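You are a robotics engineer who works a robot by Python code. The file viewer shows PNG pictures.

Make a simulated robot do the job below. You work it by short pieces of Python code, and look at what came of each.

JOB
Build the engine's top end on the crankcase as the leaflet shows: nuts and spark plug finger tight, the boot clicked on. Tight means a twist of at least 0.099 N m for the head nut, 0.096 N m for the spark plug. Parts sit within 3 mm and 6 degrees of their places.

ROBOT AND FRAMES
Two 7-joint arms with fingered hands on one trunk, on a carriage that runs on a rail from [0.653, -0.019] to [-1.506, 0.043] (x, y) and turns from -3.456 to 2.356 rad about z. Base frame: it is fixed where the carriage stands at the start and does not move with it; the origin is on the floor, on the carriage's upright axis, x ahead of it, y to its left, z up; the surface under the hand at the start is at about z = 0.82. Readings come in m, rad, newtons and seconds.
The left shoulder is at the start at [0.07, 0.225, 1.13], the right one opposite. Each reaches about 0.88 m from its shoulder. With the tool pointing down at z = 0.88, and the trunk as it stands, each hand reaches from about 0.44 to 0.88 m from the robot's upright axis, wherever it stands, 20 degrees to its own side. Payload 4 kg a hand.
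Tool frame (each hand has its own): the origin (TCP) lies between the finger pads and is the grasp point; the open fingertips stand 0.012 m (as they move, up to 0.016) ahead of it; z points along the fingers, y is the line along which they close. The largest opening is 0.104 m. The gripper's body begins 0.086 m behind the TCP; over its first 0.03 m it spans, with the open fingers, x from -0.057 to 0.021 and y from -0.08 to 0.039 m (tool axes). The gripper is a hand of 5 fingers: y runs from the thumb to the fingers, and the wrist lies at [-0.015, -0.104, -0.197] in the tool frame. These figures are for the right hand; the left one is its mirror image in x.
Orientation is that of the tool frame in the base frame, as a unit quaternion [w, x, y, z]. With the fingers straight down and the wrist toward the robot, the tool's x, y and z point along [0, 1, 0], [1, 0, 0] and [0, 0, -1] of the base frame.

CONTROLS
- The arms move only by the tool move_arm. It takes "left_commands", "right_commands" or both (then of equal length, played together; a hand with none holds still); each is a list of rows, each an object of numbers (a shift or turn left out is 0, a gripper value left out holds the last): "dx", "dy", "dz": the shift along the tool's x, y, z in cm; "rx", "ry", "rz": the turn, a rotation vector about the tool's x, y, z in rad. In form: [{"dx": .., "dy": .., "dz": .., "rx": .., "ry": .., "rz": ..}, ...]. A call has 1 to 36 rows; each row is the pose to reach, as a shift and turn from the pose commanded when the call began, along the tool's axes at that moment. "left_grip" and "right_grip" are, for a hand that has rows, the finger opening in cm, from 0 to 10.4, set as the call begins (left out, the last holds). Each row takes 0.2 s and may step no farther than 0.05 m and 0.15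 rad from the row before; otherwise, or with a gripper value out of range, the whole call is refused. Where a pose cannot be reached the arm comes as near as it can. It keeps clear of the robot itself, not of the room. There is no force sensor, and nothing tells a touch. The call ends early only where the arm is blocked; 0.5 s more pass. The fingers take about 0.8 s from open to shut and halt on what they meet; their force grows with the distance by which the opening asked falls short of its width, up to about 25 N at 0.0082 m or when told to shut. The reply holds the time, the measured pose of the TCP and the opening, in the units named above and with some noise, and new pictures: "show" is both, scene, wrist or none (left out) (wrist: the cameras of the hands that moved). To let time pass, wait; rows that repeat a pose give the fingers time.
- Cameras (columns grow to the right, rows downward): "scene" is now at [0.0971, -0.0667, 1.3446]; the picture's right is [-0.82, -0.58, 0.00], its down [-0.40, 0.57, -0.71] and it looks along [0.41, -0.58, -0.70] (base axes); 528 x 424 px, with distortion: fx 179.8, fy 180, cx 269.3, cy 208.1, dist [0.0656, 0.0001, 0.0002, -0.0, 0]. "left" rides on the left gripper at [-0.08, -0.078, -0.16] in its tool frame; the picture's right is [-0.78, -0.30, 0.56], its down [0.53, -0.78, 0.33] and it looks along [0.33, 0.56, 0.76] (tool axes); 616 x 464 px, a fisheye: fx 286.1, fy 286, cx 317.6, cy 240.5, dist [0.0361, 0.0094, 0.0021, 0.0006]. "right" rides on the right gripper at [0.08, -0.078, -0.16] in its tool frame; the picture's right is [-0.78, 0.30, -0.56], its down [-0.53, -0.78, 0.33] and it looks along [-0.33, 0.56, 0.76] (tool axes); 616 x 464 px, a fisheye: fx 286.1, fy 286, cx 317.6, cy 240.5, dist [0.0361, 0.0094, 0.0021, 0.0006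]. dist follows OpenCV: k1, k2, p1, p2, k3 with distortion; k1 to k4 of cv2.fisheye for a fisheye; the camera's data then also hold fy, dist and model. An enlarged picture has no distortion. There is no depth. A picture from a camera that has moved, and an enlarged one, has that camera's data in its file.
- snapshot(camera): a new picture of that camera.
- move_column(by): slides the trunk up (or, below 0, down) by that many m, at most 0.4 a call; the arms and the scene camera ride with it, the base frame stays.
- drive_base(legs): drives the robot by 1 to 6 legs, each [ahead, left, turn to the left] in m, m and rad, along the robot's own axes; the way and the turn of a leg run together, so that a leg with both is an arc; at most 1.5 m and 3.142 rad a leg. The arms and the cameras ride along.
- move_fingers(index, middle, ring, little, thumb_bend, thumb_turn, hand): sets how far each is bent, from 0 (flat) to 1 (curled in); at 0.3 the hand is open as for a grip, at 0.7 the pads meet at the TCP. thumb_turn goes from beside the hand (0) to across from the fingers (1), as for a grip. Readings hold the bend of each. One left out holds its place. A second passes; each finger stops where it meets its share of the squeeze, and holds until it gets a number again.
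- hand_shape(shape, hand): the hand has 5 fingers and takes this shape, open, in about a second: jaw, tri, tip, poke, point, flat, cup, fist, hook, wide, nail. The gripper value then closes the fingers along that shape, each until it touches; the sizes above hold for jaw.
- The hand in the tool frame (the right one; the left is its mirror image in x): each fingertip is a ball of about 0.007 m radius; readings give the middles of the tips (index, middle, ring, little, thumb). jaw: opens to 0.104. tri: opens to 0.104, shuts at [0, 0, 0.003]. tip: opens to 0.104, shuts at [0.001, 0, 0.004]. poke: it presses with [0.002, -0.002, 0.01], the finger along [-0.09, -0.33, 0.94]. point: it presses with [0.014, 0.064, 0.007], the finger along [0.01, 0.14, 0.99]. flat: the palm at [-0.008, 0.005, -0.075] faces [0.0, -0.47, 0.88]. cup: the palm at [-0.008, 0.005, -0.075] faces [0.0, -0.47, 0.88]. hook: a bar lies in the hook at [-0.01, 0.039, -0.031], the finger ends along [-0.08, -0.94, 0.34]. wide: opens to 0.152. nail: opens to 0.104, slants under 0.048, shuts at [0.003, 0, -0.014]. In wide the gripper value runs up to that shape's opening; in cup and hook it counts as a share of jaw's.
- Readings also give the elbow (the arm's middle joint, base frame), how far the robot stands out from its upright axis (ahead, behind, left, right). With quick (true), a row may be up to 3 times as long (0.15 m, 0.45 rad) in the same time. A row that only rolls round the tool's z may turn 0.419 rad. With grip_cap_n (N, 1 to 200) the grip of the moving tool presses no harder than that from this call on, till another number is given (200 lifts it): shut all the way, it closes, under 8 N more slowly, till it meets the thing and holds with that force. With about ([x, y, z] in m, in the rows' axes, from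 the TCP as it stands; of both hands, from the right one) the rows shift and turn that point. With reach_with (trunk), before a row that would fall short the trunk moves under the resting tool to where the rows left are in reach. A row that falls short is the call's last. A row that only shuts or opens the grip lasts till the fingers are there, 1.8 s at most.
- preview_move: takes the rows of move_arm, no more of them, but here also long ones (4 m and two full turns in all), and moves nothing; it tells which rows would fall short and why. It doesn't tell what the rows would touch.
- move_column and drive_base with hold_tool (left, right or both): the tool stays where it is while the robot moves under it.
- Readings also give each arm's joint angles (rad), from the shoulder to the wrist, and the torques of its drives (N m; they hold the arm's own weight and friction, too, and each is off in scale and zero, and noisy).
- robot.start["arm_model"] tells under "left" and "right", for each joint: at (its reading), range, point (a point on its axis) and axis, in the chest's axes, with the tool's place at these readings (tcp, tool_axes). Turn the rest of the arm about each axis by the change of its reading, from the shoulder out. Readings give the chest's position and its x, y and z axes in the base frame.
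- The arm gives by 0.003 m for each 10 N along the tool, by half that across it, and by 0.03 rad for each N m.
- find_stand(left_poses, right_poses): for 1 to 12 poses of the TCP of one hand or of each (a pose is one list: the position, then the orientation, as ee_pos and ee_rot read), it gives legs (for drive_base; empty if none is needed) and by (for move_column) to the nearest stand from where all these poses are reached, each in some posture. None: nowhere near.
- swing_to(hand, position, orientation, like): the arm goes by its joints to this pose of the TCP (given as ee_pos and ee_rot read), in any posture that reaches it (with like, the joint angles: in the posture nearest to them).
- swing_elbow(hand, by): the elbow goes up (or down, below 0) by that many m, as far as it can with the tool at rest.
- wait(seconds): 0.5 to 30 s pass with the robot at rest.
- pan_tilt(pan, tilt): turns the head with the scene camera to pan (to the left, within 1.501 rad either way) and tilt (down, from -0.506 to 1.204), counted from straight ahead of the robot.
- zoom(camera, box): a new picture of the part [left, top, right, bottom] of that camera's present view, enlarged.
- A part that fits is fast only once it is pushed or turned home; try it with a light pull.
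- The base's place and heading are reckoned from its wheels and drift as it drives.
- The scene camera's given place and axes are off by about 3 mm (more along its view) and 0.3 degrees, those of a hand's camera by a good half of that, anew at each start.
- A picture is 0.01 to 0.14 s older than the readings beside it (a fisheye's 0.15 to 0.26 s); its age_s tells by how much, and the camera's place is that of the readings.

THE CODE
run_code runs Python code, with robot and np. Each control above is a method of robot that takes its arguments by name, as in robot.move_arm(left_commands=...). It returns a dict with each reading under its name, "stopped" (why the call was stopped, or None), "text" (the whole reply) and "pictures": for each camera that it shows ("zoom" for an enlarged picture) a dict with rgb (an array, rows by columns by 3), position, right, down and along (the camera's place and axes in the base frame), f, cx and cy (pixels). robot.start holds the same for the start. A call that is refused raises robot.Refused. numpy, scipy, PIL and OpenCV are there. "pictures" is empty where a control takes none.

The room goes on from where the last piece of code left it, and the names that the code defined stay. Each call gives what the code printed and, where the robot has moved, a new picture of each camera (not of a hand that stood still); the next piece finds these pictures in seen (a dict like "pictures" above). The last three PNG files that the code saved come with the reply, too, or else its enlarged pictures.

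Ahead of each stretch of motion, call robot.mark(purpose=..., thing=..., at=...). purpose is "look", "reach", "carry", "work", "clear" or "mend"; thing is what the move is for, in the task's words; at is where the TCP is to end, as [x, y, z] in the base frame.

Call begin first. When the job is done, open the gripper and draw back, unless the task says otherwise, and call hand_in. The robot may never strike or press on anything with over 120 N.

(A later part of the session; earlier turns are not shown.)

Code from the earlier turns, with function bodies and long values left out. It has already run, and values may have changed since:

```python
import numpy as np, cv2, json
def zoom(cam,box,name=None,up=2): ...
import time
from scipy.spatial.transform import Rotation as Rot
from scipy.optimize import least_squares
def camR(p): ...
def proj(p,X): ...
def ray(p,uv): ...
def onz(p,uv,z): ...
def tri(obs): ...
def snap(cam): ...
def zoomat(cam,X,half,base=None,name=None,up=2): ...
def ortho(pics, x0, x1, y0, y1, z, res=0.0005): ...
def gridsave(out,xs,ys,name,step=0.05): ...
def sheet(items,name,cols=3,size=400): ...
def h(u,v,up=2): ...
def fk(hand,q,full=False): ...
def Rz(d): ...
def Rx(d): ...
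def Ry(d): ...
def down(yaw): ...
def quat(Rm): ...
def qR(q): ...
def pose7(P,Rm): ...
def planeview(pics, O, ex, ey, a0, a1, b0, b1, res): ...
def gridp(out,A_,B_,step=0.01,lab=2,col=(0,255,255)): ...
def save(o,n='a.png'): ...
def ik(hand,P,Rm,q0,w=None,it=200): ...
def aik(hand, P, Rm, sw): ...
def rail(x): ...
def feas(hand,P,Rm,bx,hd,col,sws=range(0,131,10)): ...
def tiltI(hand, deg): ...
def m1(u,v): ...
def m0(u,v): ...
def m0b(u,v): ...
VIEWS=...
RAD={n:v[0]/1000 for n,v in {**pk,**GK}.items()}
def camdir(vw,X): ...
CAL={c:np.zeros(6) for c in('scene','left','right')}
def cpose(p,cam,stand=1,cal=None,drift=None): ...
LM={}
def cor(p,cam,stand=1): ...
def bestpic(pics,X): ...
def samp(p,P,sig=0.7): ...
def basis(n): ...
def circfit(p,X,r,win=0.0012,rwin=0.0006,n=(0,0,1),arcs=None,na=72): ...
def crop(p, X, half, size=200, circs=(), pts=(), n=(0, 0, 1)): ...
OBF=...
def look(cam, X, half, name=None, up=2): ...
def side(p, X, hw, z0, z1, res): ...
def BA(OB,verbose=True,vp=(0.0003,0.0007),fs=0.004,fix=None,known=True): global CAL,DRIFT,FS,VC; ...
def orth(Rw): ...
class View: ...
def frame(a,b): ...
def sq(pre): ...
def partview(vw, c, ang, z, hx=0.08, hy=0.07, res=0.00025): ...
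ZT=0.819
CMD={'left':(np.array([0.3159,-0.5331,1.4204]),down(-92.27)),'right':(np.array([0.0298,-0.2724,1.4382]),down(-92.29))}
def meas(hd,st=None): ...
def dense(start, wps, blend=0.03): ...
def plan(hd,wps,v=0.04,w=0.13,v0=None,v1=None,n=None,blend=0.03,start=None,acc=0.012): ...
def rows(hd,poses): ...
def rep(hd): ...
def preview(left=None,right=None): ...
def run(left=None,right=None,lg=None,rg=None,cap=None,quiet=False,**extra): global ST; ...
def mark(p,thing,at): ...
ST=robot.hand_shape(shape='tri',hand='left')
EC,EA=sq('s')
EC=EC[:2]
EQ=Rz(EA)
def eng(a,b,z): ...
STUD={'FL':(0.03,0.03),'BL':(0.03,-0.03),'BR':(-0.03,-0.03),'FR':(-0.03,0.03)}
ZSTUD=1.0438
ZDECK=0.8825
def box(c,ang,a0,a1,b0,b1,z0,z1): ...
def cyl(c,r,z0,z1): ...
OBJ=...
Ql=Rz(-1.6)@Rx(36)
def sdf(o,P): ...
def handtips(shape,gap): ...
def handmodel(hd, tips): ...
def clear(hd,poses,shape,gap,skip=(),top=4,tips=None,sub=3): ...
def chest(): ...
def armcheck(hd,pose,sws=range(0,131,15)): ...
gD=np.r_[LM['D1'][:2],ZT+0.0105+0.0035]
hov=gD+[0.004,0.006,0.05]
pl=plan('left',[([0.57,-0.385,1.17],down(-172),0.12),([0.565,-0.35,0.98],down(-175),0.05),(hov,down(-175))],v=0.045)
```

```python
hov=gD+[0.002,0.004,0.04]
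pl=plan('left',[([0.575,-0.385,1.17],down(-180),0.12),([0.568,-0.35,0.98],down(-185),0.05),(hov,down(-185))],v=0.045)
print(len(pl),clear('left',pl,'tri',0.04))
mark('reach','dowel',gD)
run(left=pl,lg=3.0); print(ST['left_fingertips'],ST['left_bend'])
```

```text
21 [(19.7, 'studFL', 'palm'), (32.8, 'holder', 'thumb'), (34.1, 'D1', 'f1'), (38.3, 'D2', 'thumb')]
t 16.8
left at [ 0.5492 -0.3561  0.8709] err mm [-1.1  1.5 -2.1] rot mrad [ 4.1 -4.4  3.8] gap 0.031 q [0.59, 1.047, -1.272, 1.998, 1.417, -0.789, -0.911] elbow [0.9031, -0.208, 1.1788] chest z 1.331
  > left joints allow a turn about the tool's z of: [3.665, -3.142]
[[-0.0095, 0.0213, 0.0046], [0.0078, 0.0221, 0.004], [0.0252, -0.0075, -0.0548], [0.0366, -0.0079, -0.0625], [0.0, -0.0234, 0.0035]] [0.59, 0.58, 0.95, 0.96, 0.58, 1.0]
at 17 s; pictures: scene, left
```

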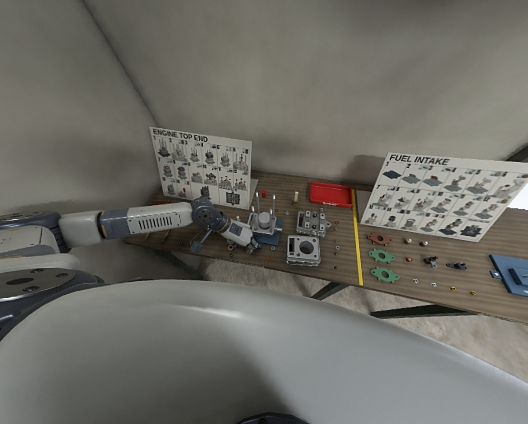

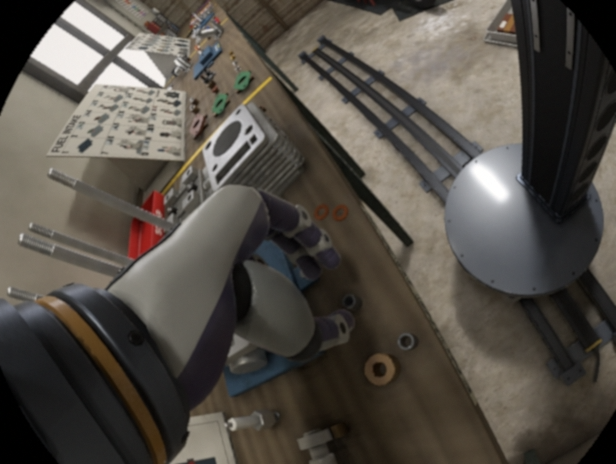

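```python
RAD.update({n:0.0085 for n in('W1','W2','W3','W4')}); RAD.update({n:0.0042 for n in('D1','D2','D3','D4')}); RAD.update({n:0.0041 for n in('N1','N2','N3','N4')}); RAD.update(hold=0.0054,bore=0.0263,hdP=0.0051,scF=0.0046)
RAD.update({n:0.003 for n in('sFL','sBL','sBR','sFR')})
VN=[1]
def register(v,names,win=0.002,show=None,keep=True,verbose=True,tp=0.001,rp=0.002):
    for it,wn in enumerate((win,0.0007)):
        obs=[]; tiles=[]
        if it==0: raw={n:v.look(LM[n],max(RAD[n]*1.8,0.012)) for n in names if v.sees(LM[n])}
        for n,p in raw.items():
            if p is None: continue
            p=v.w(p['raw']); c,r,q=circfit(p,LM[n],RAD[n],win=wn,rwin=0.0003)
            d=v.R.T@(c-v.o); D=np.linalg.norm(d); sg=max(0.0003,0.00012/D)*(1.8 if n[0] in 'Ws' else 1)
            obs.append((n,d/D,sg)); t=crop(p,LM[n],max(RAD[n]*1.6,0.007),140,[(c,r)]); cv2.putText(t,n,(1,10),0,.35,(255,255,0),1); tiles.append(t)
        def res(x,raw_=False):
            o=v.o0+x[:3]; Rw=Rot.from_rotvec(x[3:]).as_matrix()@v.R0; e=[]
            for n,d,s in obs:
                c=Rw.T@(LM[n]-o); D=np.linalg.norm(c); e.append(np.linalg.norm(c/D-d)*D*1000 if raw_ else (c/D-d)/s)
            return e if raw_ else np.r_[np.concatenate(e),x[:3]/tp,x[3:]/rp]
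        s=least_squares(res,np.zeros(6),loss='soft_l1',f_scale=1.5,x_scale=0.001); v.o=v.o0+s.x[:3]; v.R=Rot.from_rotvec(s.x[3:]).as_matrix()@v.R0
    e=res(s.x,True)
    if verbose: print(v.cam,'reg',np.round(s.x*1000,2),{o[0]:round(float(a),2) for o,a in zip(obs,e)})
    if keep:
        VN[0]+=1; v.name=v.cam[0]+str(VN[0]); VIEWS[v.name]=dict(cam=v.cam,stand=1,pics=[v.base]); OBF.extend((v.name,n,d,sg) for (n,d,sg),a in zip(obs,e) if a<0.8)
    if show: sheet(tiles,show,cols=min(8,len(tiles)),size=140)
    return v
vl=View('left'); register(vl,['W1','W2','hold','D1','D2','cyFL','cyFR','cyBL','cyBR'],win=0.003,show='a.png')
vl.look(gD+[0,0,0.02],0.045,'b.png')
vs=View('scene'); vs.look([0.62,-0.35,0.98],0.17,'c.png')
e=BA(OBF,vp=(0.0004,0.001),fs=1e-6); print(LM['D1'],LM['sFL'])
```

```text
left reg [-0.84 -2.52  1.39 -0.98 -0.77 -0.66] {'W1': 0.15, 'W2': 0.14, 'hold': 0.12, 'D1': 0.03, 'D2': 0.15, 'cyFL': 0.13, 'cyFR': 0.29, 'cyBL': 0.2, 'cyBR': 0.2}
scene [-0.2504  1.2702 -3.3233  3.6955 -3.3562  7.274 ] +- [0.78 1.08 1.05 1.37 1.4  1.52]
left [-1.9326  1.279   0.6153 -0.2221 -4.138   3.2927] +- [0.89 0.68 0.99 1.13 1.25 1.37]
right [-0.2546  2.0824  0.1619  0.5591 -0.772  -5.3493] +- [0.85 0.89 1.07 1.3  0.95 1.5 ]
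fs [-0. -0.  0.] cost 32.40704257386527
{'l0': [0.07, 0.23, -0.09, -0.6, 0.32, 0.32], 'l1': [0.02, -0.21, 0.32, 0.54, -0.43, -0.49], 'l2': [-0.19, 0.06, -0.17, 0.03, -0.28, 0.49], 'r0': [-0.04, -0.2, 0.23, 0.72, -0.17, 0.64], 'r1': [0.02, 0.31, -0.22, -0.64, 0.08, -1.24], 's0': [0.07, 0.0, 0.09, -0.23, 0.11, 0.28], 's1': [-0.07, 0.02, -0.14, 0.37, -0.24, -0.05]}
{0: array([-0.0005,  0.0005,  0.0005])} median mm 0.10222073670941362 worst [('s0', 'sFL', 2.57), ('s0', 'sFR', 1.63), ('s0', 'gC', 0.78), ('s1', 'sBR', 0.77), ('r0', 'gD', 0.63), ('r1', 'sBL', 0.54)]
[ 0.5493 -0.3603  0.8316] [ 0.5162 -0.4345  1.0435]
at 17 s; pictures: a.png, b.png, c.png
```

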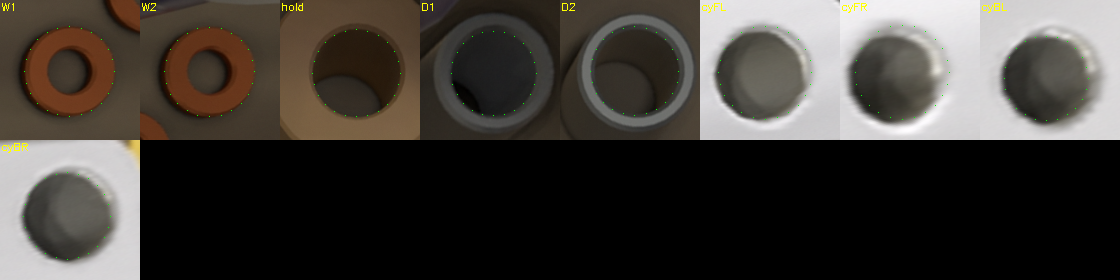

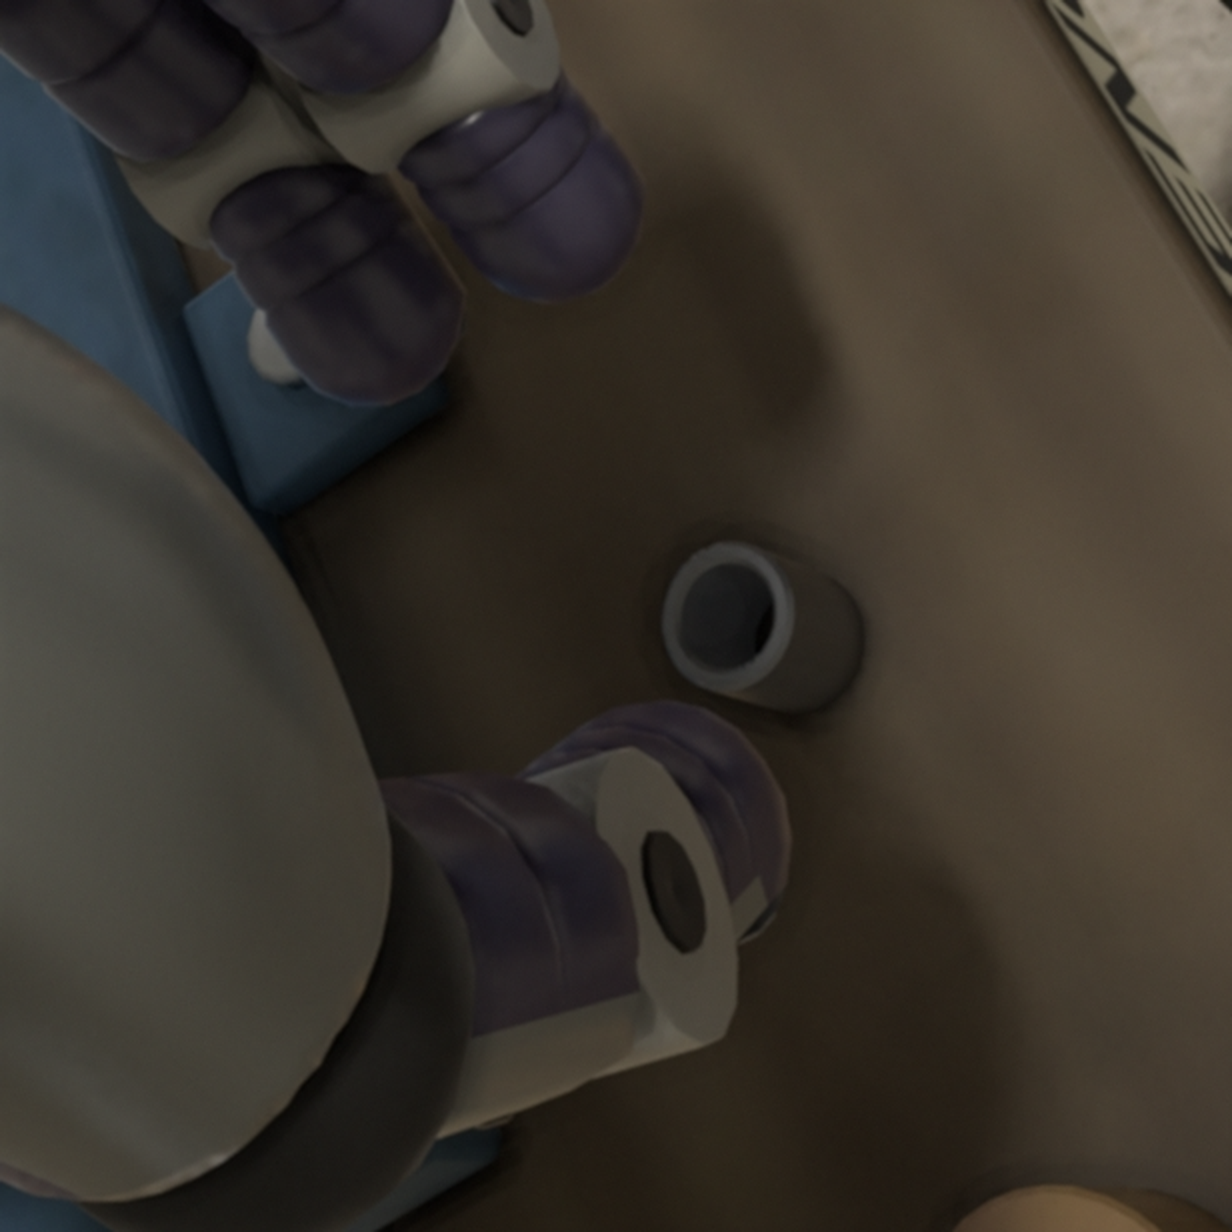

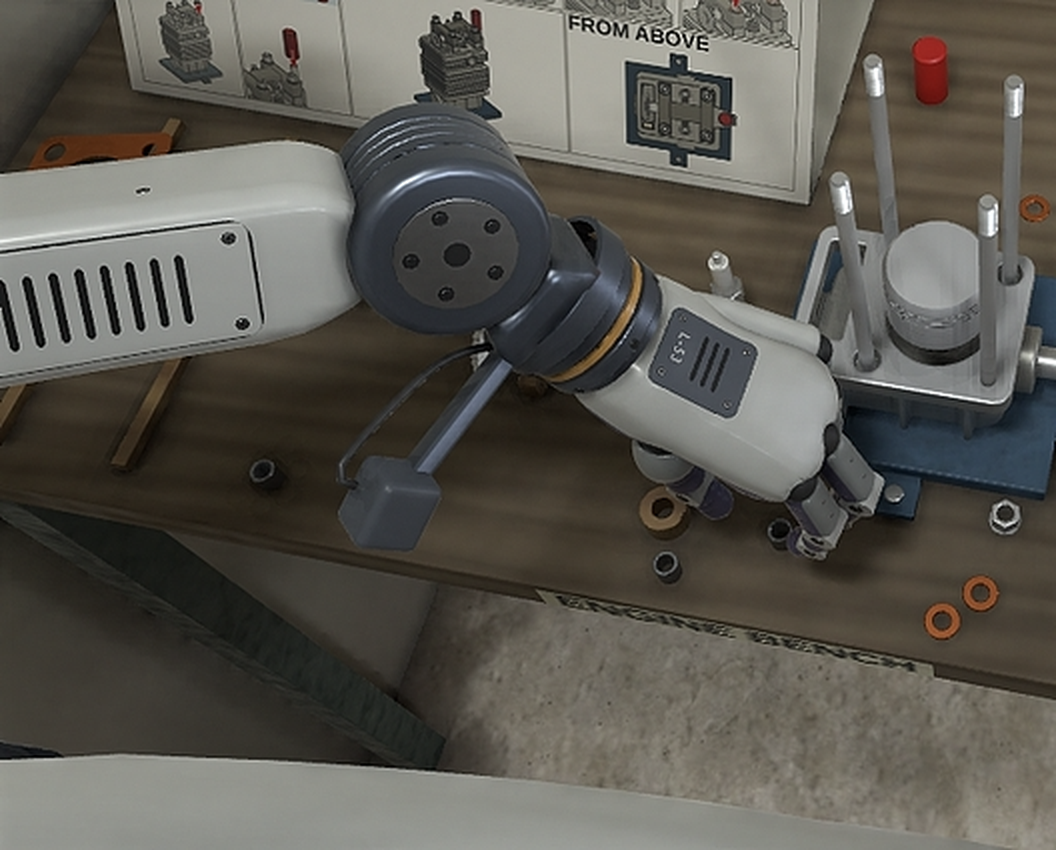

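```python
def nomM(hd):
    s=1 if hd=='right' else -1
    al=np.array([-0.3333*s,0.5565,0.761]); al/=np.linalg.norm(al); rt=np.array([-0.7766,0.2957*s,-0.5562*s]); rt-=al*(rt@al); rt/=np.linalg.norm(rt)
    return np.array([0.08*s,-0.078,-0.16]),np.c_[rt,np.cross(al,rt),al]
def mount(hd):
    o,Rm=nomM(hd); c=CAL[hd]; return o+Rm@c[:3],Rm@Rot.from_rotvec(c[3:]).as_matrix()
def toolpose(v):
    o,Rm=mount(v.cam); T=v.R@Rm.T; return v.o-T@o,T
def draw(p,up=2,spheres=(),circles=(),lines=(),points=(),name=None):
    im=cv2.resize(p['rgb'],None,fx=up,fy=up,interpolation=cv2.INTER_CUBIC)
    im=np.clip((im/255.)**0.75*255,0,255).astype(np.uint8)
    def dots(P,col):
        for u,v in (proj(p,P)+.5)*up-.5:
            if abs(u)<1e4 and abs(v)<1e4: cv2.circle(im,(int(round(u*4)),int(round(v*4))),4,col,-1,cv2.LINE_AA,2)
    th=np.linspace(0,2*np.pi,36,endpoint=False)
    for c,r in spheres:
        a,b=basis(c-p['position']); dots(c+r*(np.cos(th)[:,None]*a+np.sin(th)[:,None]*b),(255,255,0))
    for cc in circles:
        c,r=cc[:2]; a,b=basis(cc[2] if len(cc)>2 and cc[2] is not None else (0,0,1)); dots(c+r*(np.cos(th)[:,None]*a+np.sin(th)[:,None]*b),cc[3] if len(cc)>3 else (0,255,0))
    for l in lines: dots(np.linspace(l[0],l[1],30),l[2] if len(l)>2 else (0,255,255))
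    for c in points: dots(np.array([c]),(255,0,0))
    if name: save(im,name)
    return im
def tipsW(hd,v=None):
    P,T=toolpose(v) if v else meas(hd); return P+np.array(ST[hd+'_fingertips'])@T.T
def fresh(v):
    # re-seat a view after a new calibration
    v.o0,v.R0=cpose(v.base,v.cam,1); c=VC[v.name]; v.o=v.o0+v.R0@c[:3]; v.R=v.R0@Rot.from_rotvec(c[3:]).as_matrix()
fresh(vl); P,T=toolpose(vl); print(P,meas('left')[0],Rot.from_matrix(T@meas('left')[1].T).as_rotvec(),Rot.from_matrix(T@CMD['left'][1].T).as_rotvec())
tp=tipsW('left',vl)
a=draw(vl.look(P,0.04),1,[(t,0.007) for t in tp[[0,1,4]]],[(LM['D1'],0.006),(LM['D1']-[0,0,0.014],0.006)])
vs=View('scene'); register(vs,['W1','W2','D2','hold','D3','cyFL','cyFR','cyBL','cyBR','hdFL','hdBL','hdBR','hdFR','N1','N2','N3','N4','W4'])
b=draw(vs.look(P,0.04),1,[(t,0.007) for t in tp[[0,1,4]]])
vr=View('right'); register(vr,['W1','W2','W3','cyFL','cyFR','cyBL','cyBR','hdFL','hdBL','hdBR','hdFR','N1','N2','N3','N4','W4'])
c=draw(vr.look(P,0.04),1,[(t,0.007) for t in tp[[0,1,4]]])
sheet([a,b,c],'a.png',3,560)
```

```text
[ 0.5518 -0.3556  0.8723] [ 0.5492 -0.3561  0.8709] [-0.005  -0.0015  0.0014] [-0.0009 -0.0059  0.0052]
scene reg [ 0.09 -0.21  0.19  0.2  -0.29  0.62] {'W1': 0.11, 'W2': 0.07, 'D2': 0.13, 'hold': 0.09, 'D3': 0.11, 'cyFL': 0.05, 'cyFR': 0.13, 'cyBL': 0.12, 'cyBR': 0.08, 'hdFL': 0.06, 'hdBL': 0.08, 'hdBR': 0.04, 'hdFR': 0.09, 'N1': 0.05, 'N2': 0.07, 'N3': 0.04, 'N4': 0.11, 'W4': 0.15}
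right reg [-0.07  0.67  0.06  0.62  0.9   0.26] {'W1': 0.03, 'W2': 0.03, 'W3': 0.09, 'cyFL': 0.04, 'cyFR': 0.06, 'cyBL': 0.12, 'cyBR': 0.09, 'hdFL': 0.01, 'hdBL': 0.06, 'hdBR': 0.07, 'hdFR': 0.01, 'N1': 0.03, 'N2': 0.1, 'N3': 0.07, 'N4': 0.03, 'W4': 0.1}
at 17 s; pictures: a.png
```

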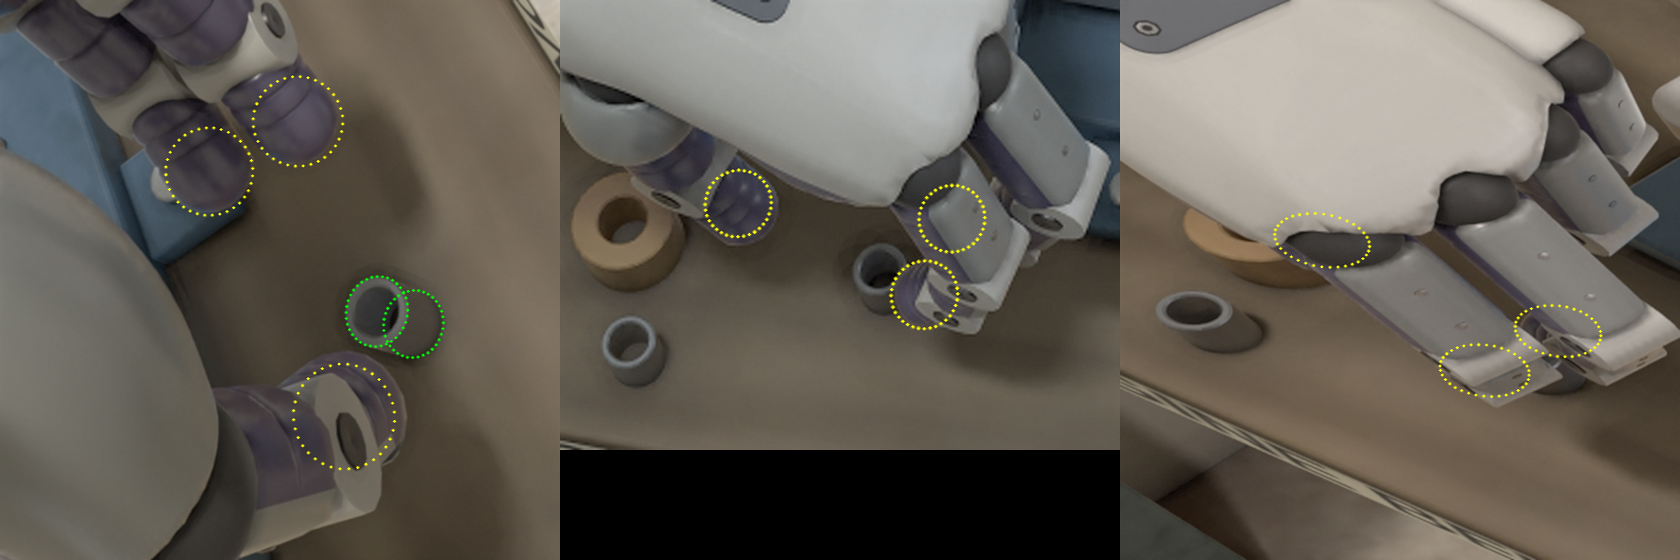

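```python
print({n:LM[n] for n in('W1','W2','W3','D1','D2','D3','N1','cyFL')})
ZT=float(np.mean([LM[n][2] for n in('D1','D2')])-0.014); print(ZT)
ERR={'left':(np.zeros(3),np.eye(3)),'right':(np.zeros(3),np.eye(3))}
def seterr(v):
    P,T=toolpose(v); c=CMD[v.cam]; ERR[v.cam]=(P-c[0],T@c[1].T)
    print(v.cam,'true',P,'err mm',np.round(ERR[v.cam][0]*1000,2),'rot',np.round(Rot.from_matrix(ERR[v.cam][1]).as_rotvec()*1000,1)); return P,T
def aim(hd,P,T,*rest): 
    e=ERR[hd]; return (np.array(P,float)-e[0],e[1].T@T)+tuple(rest)
seterr(vl)
T=down(-185); G=np.r_[LM['D1'][:2],ZT+0.014]-T@np.array([-0.0004,0.0013,0])
pl=plan('left',[aim('left',G+[0,0,0.02],T,0.01),aim('left',G,T)],v=0.012,v1=0.004); print(len(pl))
run(left=pl)
vl=View('left'); register(vl,['W1','W2','hold','D1','D2']); P,T=seterr(vl); print('dowel top in tool',T.T@(LM['D1']-P)*1000)
tp=tipsW('left',vl); draw(vl.look(P,0.035),1,[(t,0.007) for t in tp[[0,1,4]]],[(LM['D1'],0.006),(LM['D1']-[0,0,0.014],0.006)],name='a.png');
```

```text
{'W1': array([ 0.4636, -0.3323,  0.8192]), 'W2': array([ 0.4473, -0.3485,  0.8193]), 'W3': array([ 0.4513, -0.573 ,  0.8192]), 'D1': array([ 0.5493, -0.3603,  0.8316]), 'D2': array([ 0.6007, -0.3355,  0.8313]), 'D3': array([ 0.8154, -0.3504,  0.8314]), 'N1': array([ 0.4409, -0.3877,  0.8279]), 'cyFL': array([ 0.3433, -0.3551,  0.8879])}
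0.817456833008802
left true [ 0.5518 -0.3556  0.8723] err mm [ 1.56  2.01 -0.71] rot [-0.9 -5.9  5.2]
4
t 17.9
left at [ 0.549  -0.3625  0.8315] err mm [-0.   0.3 -0.7] rot mrad [ 0.7 -1.7  1.8] gap 0.031 q [0.578, 0.986, -1.318, 1.873, 1.454, -0.735, -1.018] elbow [0.8876, -0.215, 1.1618] chest z 1.3293
  > left joints allow a turn about the tool's z of: [3.491, -3.316]
left reg [ 1.84 -1.06  1.43 -1.   -0.42  0.13] {'W1': 0.06, 'W2': 0.04, 'hold': 0.05, 'D1': 0.16, 'D2': 0.08}
left true [ 0.5504 -0.3625  0.8341] err mm [1.42 0.38 1.97] rot [-1.9 -1.9  1.1]
dowel top in tool [-2.0315  1.2985  2.5378]
at 18 s; pictures: scene, left, a.png
```

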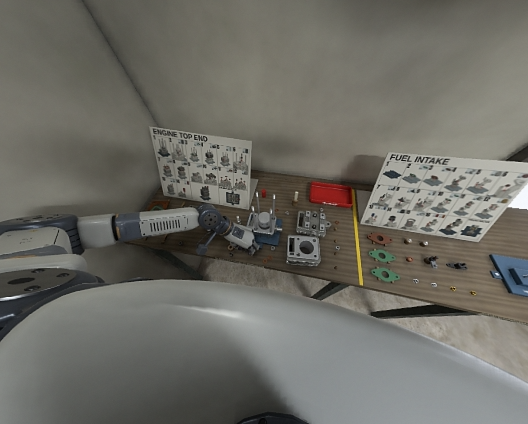

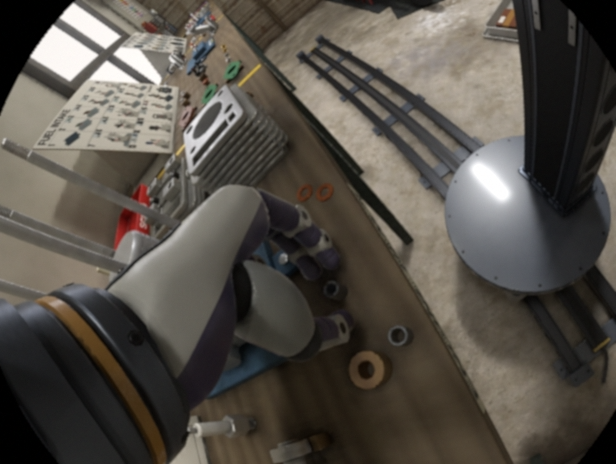

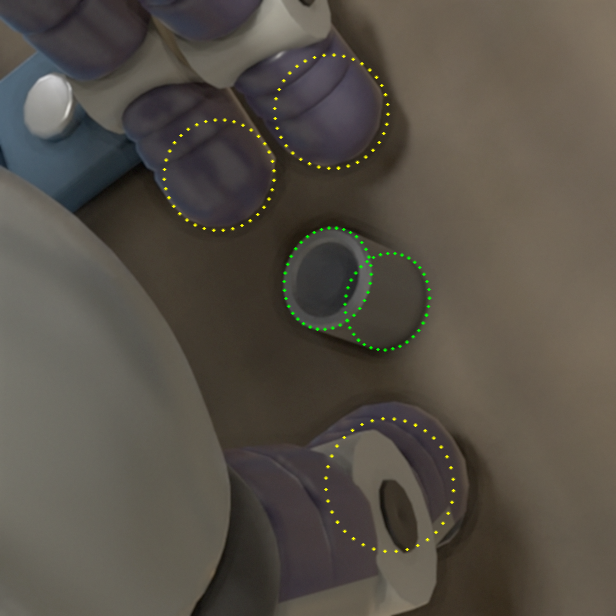

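```python
SL=['W1','W2','D2','hold','D3','cyFL','cyFR','cyBL','cyBR','hdFL','hdBL','hdBR','hdFR','N1','N2','N3','N4','W4']
vs=View('scene'); register(vs,SL)
t0=time.time(); e=BA(OBF,vp=(0.0007,0.001),fs=1e-6); print(time.time()-t0); fresh(vl); fresh(vs)
P,T=seterr(vl); print('dowel top in tool',T.T@(LM['D1']-P)*1000, LM['D1'])
tp=tipsW('left',vl); sp=[(tp[0],0.007),(tp[1],0.007),(tp[4],0.008)]
a=draw(vl.look(P,0.035),1,sp,[(LM['D1'],0.006)]); b=draw(vs.look(P,0.035),1,sp,[(LM['D1'],0.006)]); sheet([a,b],'a.png',2,750)
```

```text
scene reg [ 0.16 -0.2   0.1   0.18 -0.2   0.65] {'W1': 0.13, 'W2': 0.08, 'D2': 0.1, 'hold': 0.13, 'D3': 0.18, 'cyFL': 0.06, 'cyFR': 0.11, 'cyBL': 0.14, 'cyBR': 0.06, 'hdFL': 0.05, 'hdBL': 0.07, 'hdBR': 0.03, 'hdFR': 0.08, 'N1': 0.05, 'N2': 0.05, 'N3': 0.07, 'N4': 0.08, 'W4': 0.18}
scene [ 0.0635  1.4725 -3.3289  3.6927 -4.0402  6.4565] +- [0.84 1.1  1.1  1.17 1.33 1.51]
left [-1.8476  1.5336  0.2999 -0.6172 -4.4511  2.6961] +- [0.95 0.74 1.03 1.18 1.27 1.44]
right [-0.3181  2.6114 -0.0281  0.8983 -0.5725 -6.2643] +- [0.95 1.01 1.1  1.29 0.92 1.45]
fs [-0. -0.  0.] cost 38.25152579145623
{'l0': [0.27, 0.45, 0.01, -0.55, 0.1, 0.16], 'l1': [0.11, -0.48, 0.65, 0.44, -0.24, -0.44], 'l2': [-0.0, -0.56, 0.36, 0.25, -0.05, 0.37], 'l5': [-0.72, 0.94, -1.17, -0.22, -0.21, 0.18], 'r0': [-0.15, -0.48, 0.43, 0.73, -0.39, 0.65], 'r1': [0.05, 0.4, -0.27, -0.23, 0.2, -0.71], 'r4': [0.04, 0.44, -0.16, -0.37, 0.12, -0.44], 's0': [0.26, 0.0, 0.18, -0.1, 0.21, 0.4], 's1': [-0.09, 0.17, -0.23, 0.38, 0.12, 0.16], 's3': [-0.06, -0.07, -0.09, -0.07, -0.25, -0.14], 's6': [-0.11, -0.03, -0.02, -0.07, -0.22, -0.2]}
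{0: array([-0.0005,  0.0007,  0.0003])} median mm 0.08796895395069097 worst [('s0', 'sFL', 2.57), ('s0', 'sFR', 1.64), ('s1', 'sBR', 0.87), ('s0', 'gC', 0.79), ('r0', 'gD', 0.62), ('s0', 'gA', 0.52)]
0.785818338394165
left true [ 0.5496 -0.3621  0.8337] err mm [0.63 0.78 1.5 ] rot [-1.2 -1.5  1. ]
dowel top in tool [-2.0293  0.7125  2.2886] [ 0.5491 -0.36    0.8314]
at 18 s; pictures: a.png
```

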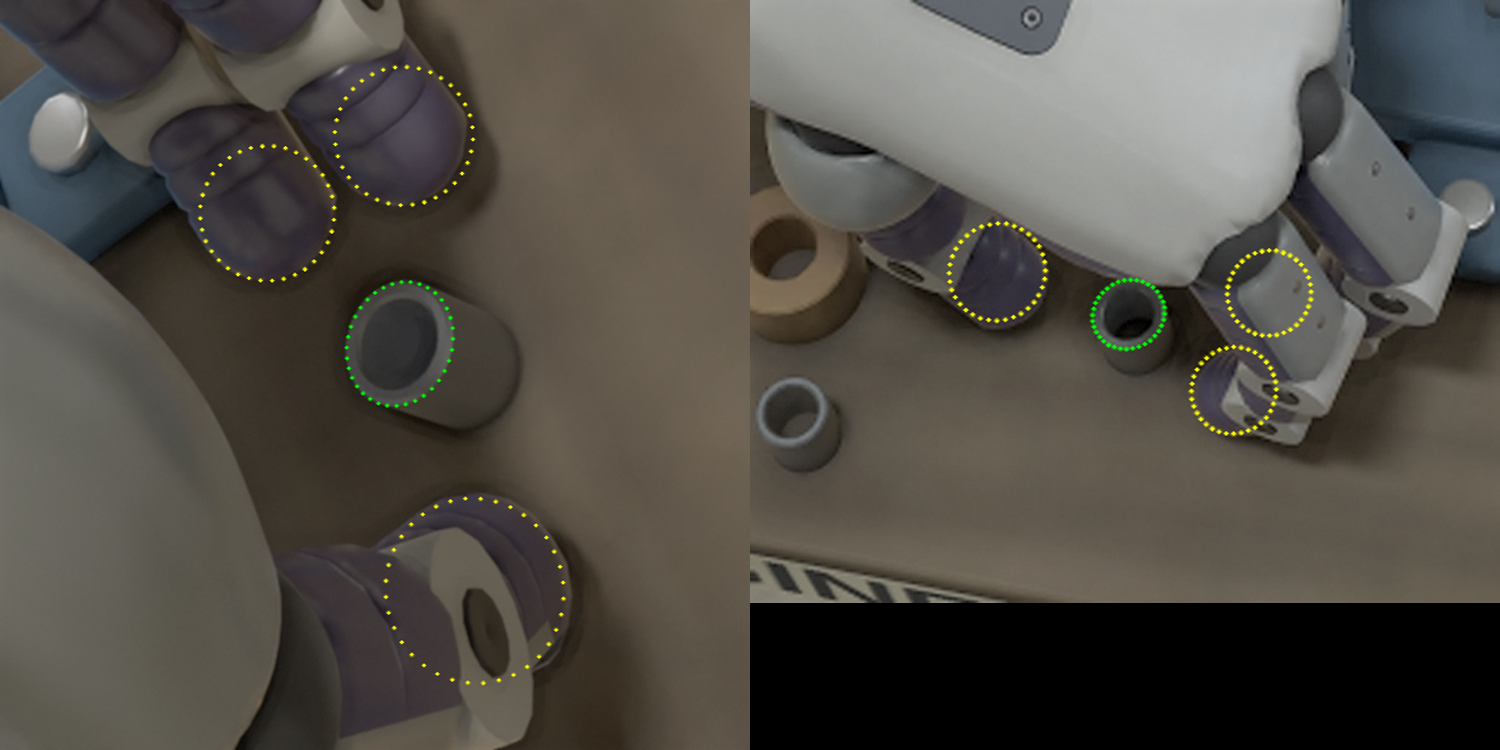

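```python
def shift(hd,d,n=1,rot=None):
    P,T=CMD[hd]; d=np.array(d,float); rv=np.zeros(3) if rot is None else np.array(rot,float)
    return [(P+d*(k+1)/n,Rot.from_rotvec(rv*(k+1)/n).as_matrix()@T) for k in range(n)]
run(left=shift('left',T@np.array([-0.0014,-0.0003,0.0022])),quiet=True)
run(left=[CMD['left']],lg=0,cap=12); print(ST['left_fingertips'],ST['left_bend'])
vl=View('left'); register(vl,['W1','W2','hold','D2']); P,T=seterr(vl)
tp=tipsW('left',vl); sp=[(tp[0],0.007),(tp[1],0.007),(tp[4],0.008)]
vs=View('scene'); register(vs,SL,keep=False)
a=draw(vl.look(P,0.025),1,sp,[(LM['D1'],0.006),(LM['D1']-[0,0,0.014],0.006)]); b=draw(vs.look(P,0.025),1,sp,[(LM['D1'],0.006),(LM['D1']-[0,0,0.014],0.006)]); sheet([a,b],'a.png',2,750)
```

```text
t 19.2
left at [ 0.5494 -0.3625  0.8325] err mm [-0.  -1.   2.5] rot mrad [-0.8 -3.1  3.3] gap 0.0189 q [0.574, 0.99, -1.318, 1.878, 1.445, -0.733, -1.012] elbow [0.8916, -0.2171, 1.1612] chest z 1.3294
  > left joints allow a turn about the tool's z of: [3.491, -3.316]
[[-0.009, 0.0145, 0.0043], [0.0077, 0.0145, 0.004], [0.0252, -0.0075, -0.0548], [0.0366, -0.0079, -0.0625], [0.0008, -0.0202, 0.0028]] [0.65, 0.64, 0.95, 0.96, 0.61, 1.0]
left reg [-0.17  1.04 -1.45  0.79 -0.97 -0.91] {'W1': 0.07, 'W2': 0.03, 'hold': 0.01, 'D2': 0.01}
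left true [ 0.5505 -0.3605  0.8302] err mm [1.07 0.98 0.24] rot [-2.6 -5.5  1.3]
scene reg [ 0.19 -0.01  0.25  0.22 -0.05  0.02] {'W1': 0.17, 'W2': 0.09, 'D2': 0.06, 'hold': 0.08, 'D3': 0.11, 'cyFL': 0.04, 'cyFR': 0.12, 'cyBL': 0.08, 'cyBR': 0.03, 'hdFL': 0.05, 'hdBL': 0.05, 'hdBR': 0.05, 'hdFR': 0.02, 'N1': 0.1, 'N2': 0.01, 'N3': 0.06, 'N4': 0.02, 'W4': 0.14}
at 20 s; pictures: scene, left, a.png
```

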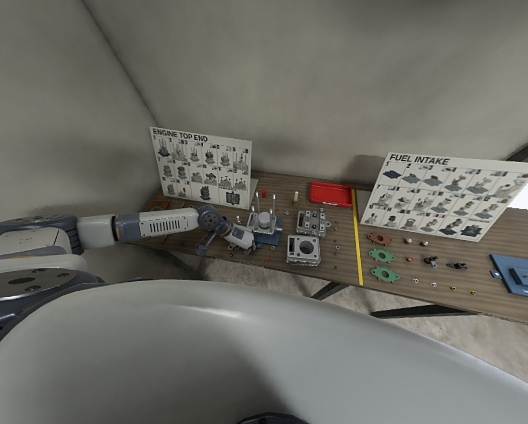

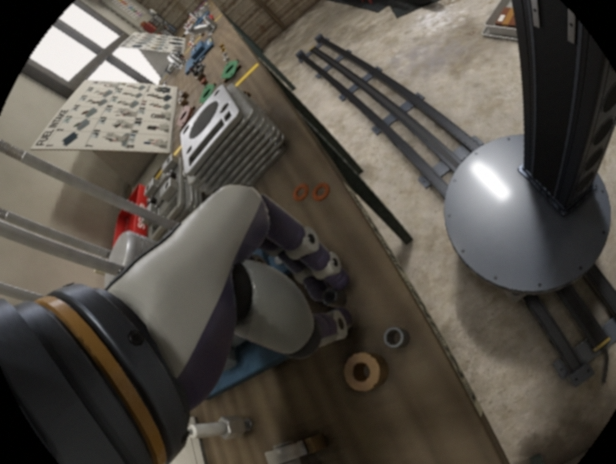

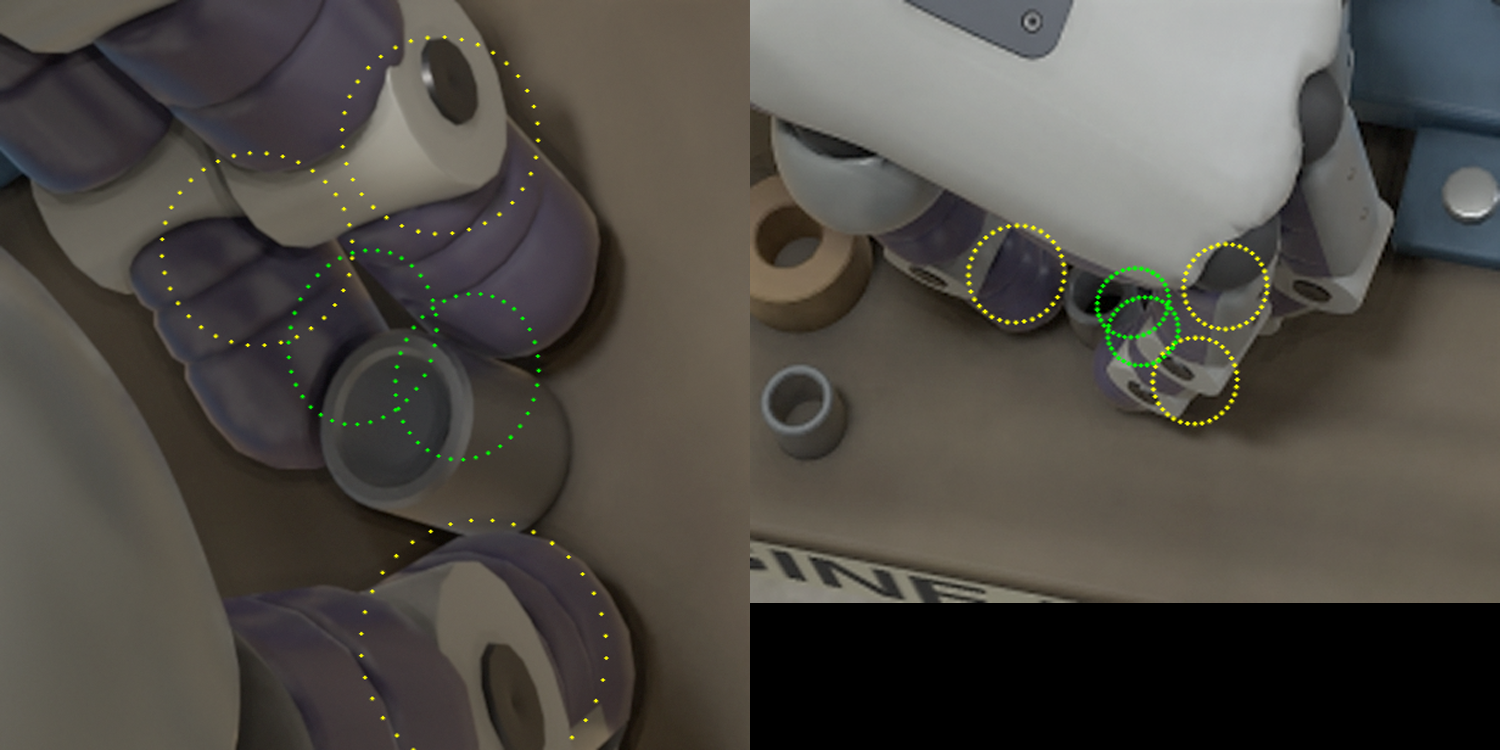

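```python
mark('carry','dowel',eng(*STUD['FL'],ZSTUD-0.04))
P0,T0=CMD['left']
run(left=[(P0+[0,0,z],T0) for z in(0.002,0.005,0.01,0.02,0.03)]); print(ST['left_fingertips'],ST['left_bend'])
vl=View('left'); register(vl,['W1','W2','hold','D2']); P,T=seterr(vl)
tp=tipsW('left',vl); sp=[(tp[0],0.007),(tp[1],0.007),(tp[4],0.008)]
vs=View('scene'); register(vs,SL,keep=False,verbose=False)
a=draw(vl.look(P,0.025),1,sp); b=draw(vs.look(P,0.025),1,sp); sheet([a,b],'a.png',2,750)
```

```text
t 21.6
left at [ 0.5494 -0.36    0.8608] err mm [-0.   1.5  0.8] rot mrad [ 0.7 -1.7  1.8] gap 0.0042 q [0.6, 1.028, -1.297, 1.957, 1.442, -0.768, -0.955] elbow [0.8989, -0.2159, 1.1728] chest z 1.3293
  > left joints allow a turn about the tool's z of: [3.491, -3.142]
[[-0.008, 0.0018, 0.0031], [0.0091, 0.0041, 0.0024], [0.0248, -0.0054, -0.065], [0.0368, -0.0056, -0.0703], [-0.0013, -0.0146, 0.002]] [0.71, 0.71, 1.0, 1.0, 0.64, 1.0]
left reg [ 0.52 -0.68 -1.69 -0.24 -1.08  0.81] {'W1': 0.06, 'W2': 0.03, 'hold': 0.04, 'D2': 0.03}
left true [ 0.5494 -0.3597  0.8589] err mm [-0.04  1.76 -1.04] rot [-2.8 -3.8  2. ]
at 22 s; pictures: scene, left, a.png
```

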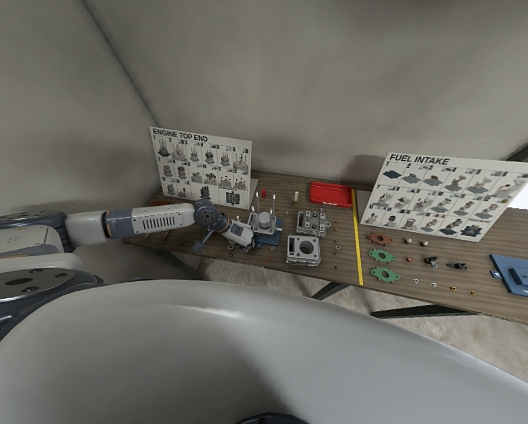

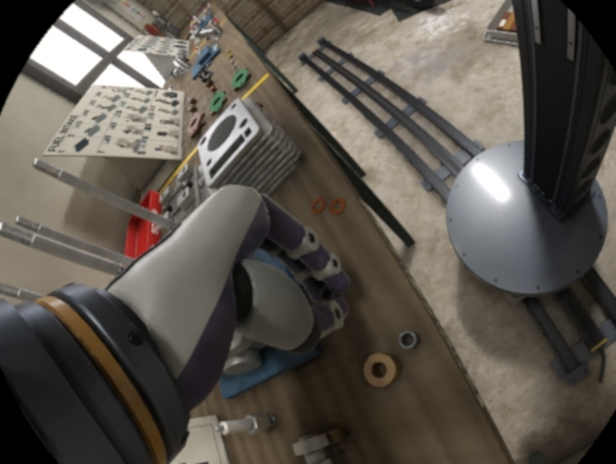

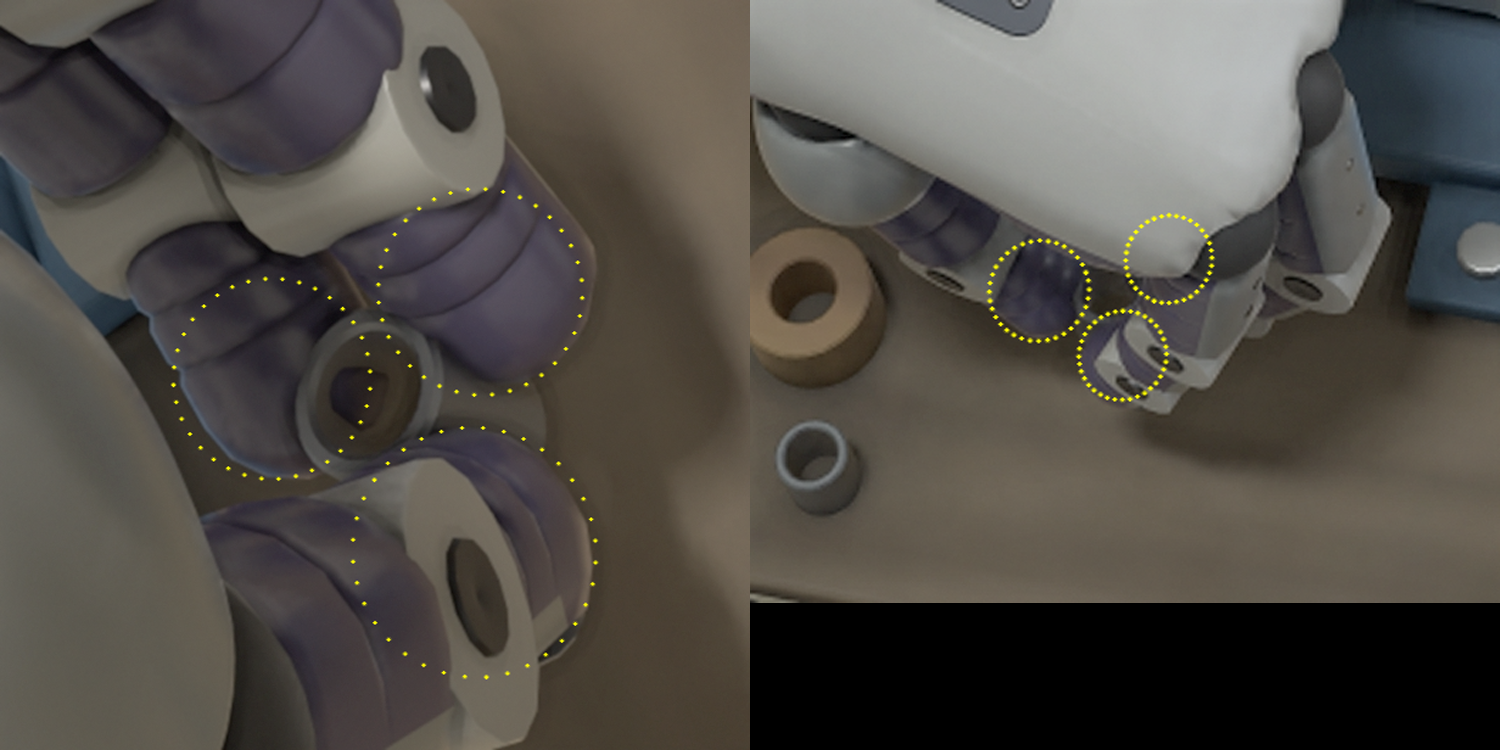

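```python
def enh(im,lo=0.5,hi=99.7,g=0.8):
    a,b=np.percentile(im,(lo,hi)); return (np.clip((im.astype(float)-a)/(b-a),0,1)**g*255).astype(np.uint8)
def avg(v,X,half,n=3):
    ps=[v.look(X,half) for i in range(n)]; p=ps[0]; r=dict(p['raw']); r['rgb']=np.mean([q['rgb'] for q in ps],0).round().astype(np.uint8); return v.w(r)
def circum(t):
    A,B,C=[np.array(a[:2]) for a in t]; M=2*np.array([B-A,C-A]); c=np.linalg.solve(M,[B@B-A@A,C@C-A@A]); return c,np.linalg.norm(c-A)
ft=np.array(ST['left_fingertips']); print(circum(ft[[0,1,4]]))
p=vl.look(P+T@[0,-0.004,0.004],0.014); p2=vl.look(P+T@[0,-0.004,0.004],0.014); print(np.abs(p['rgb'].astype(int)-p2['rgb']).mean(), p['f'])
save(cv2.resize(enh(p['rgb']),None,fx=2,fy=2,interpolation=cv2.INTER_CUBIC),'a.png')
pr=View('right'); pr.look(P,0.03,'b.png')
```

```text
(array([ 0.0015, -0.0039]), np.float64(0.011053772545019916))
0.98842377860235 2297.9
at 22 s; pictures: a.png, b.png
```

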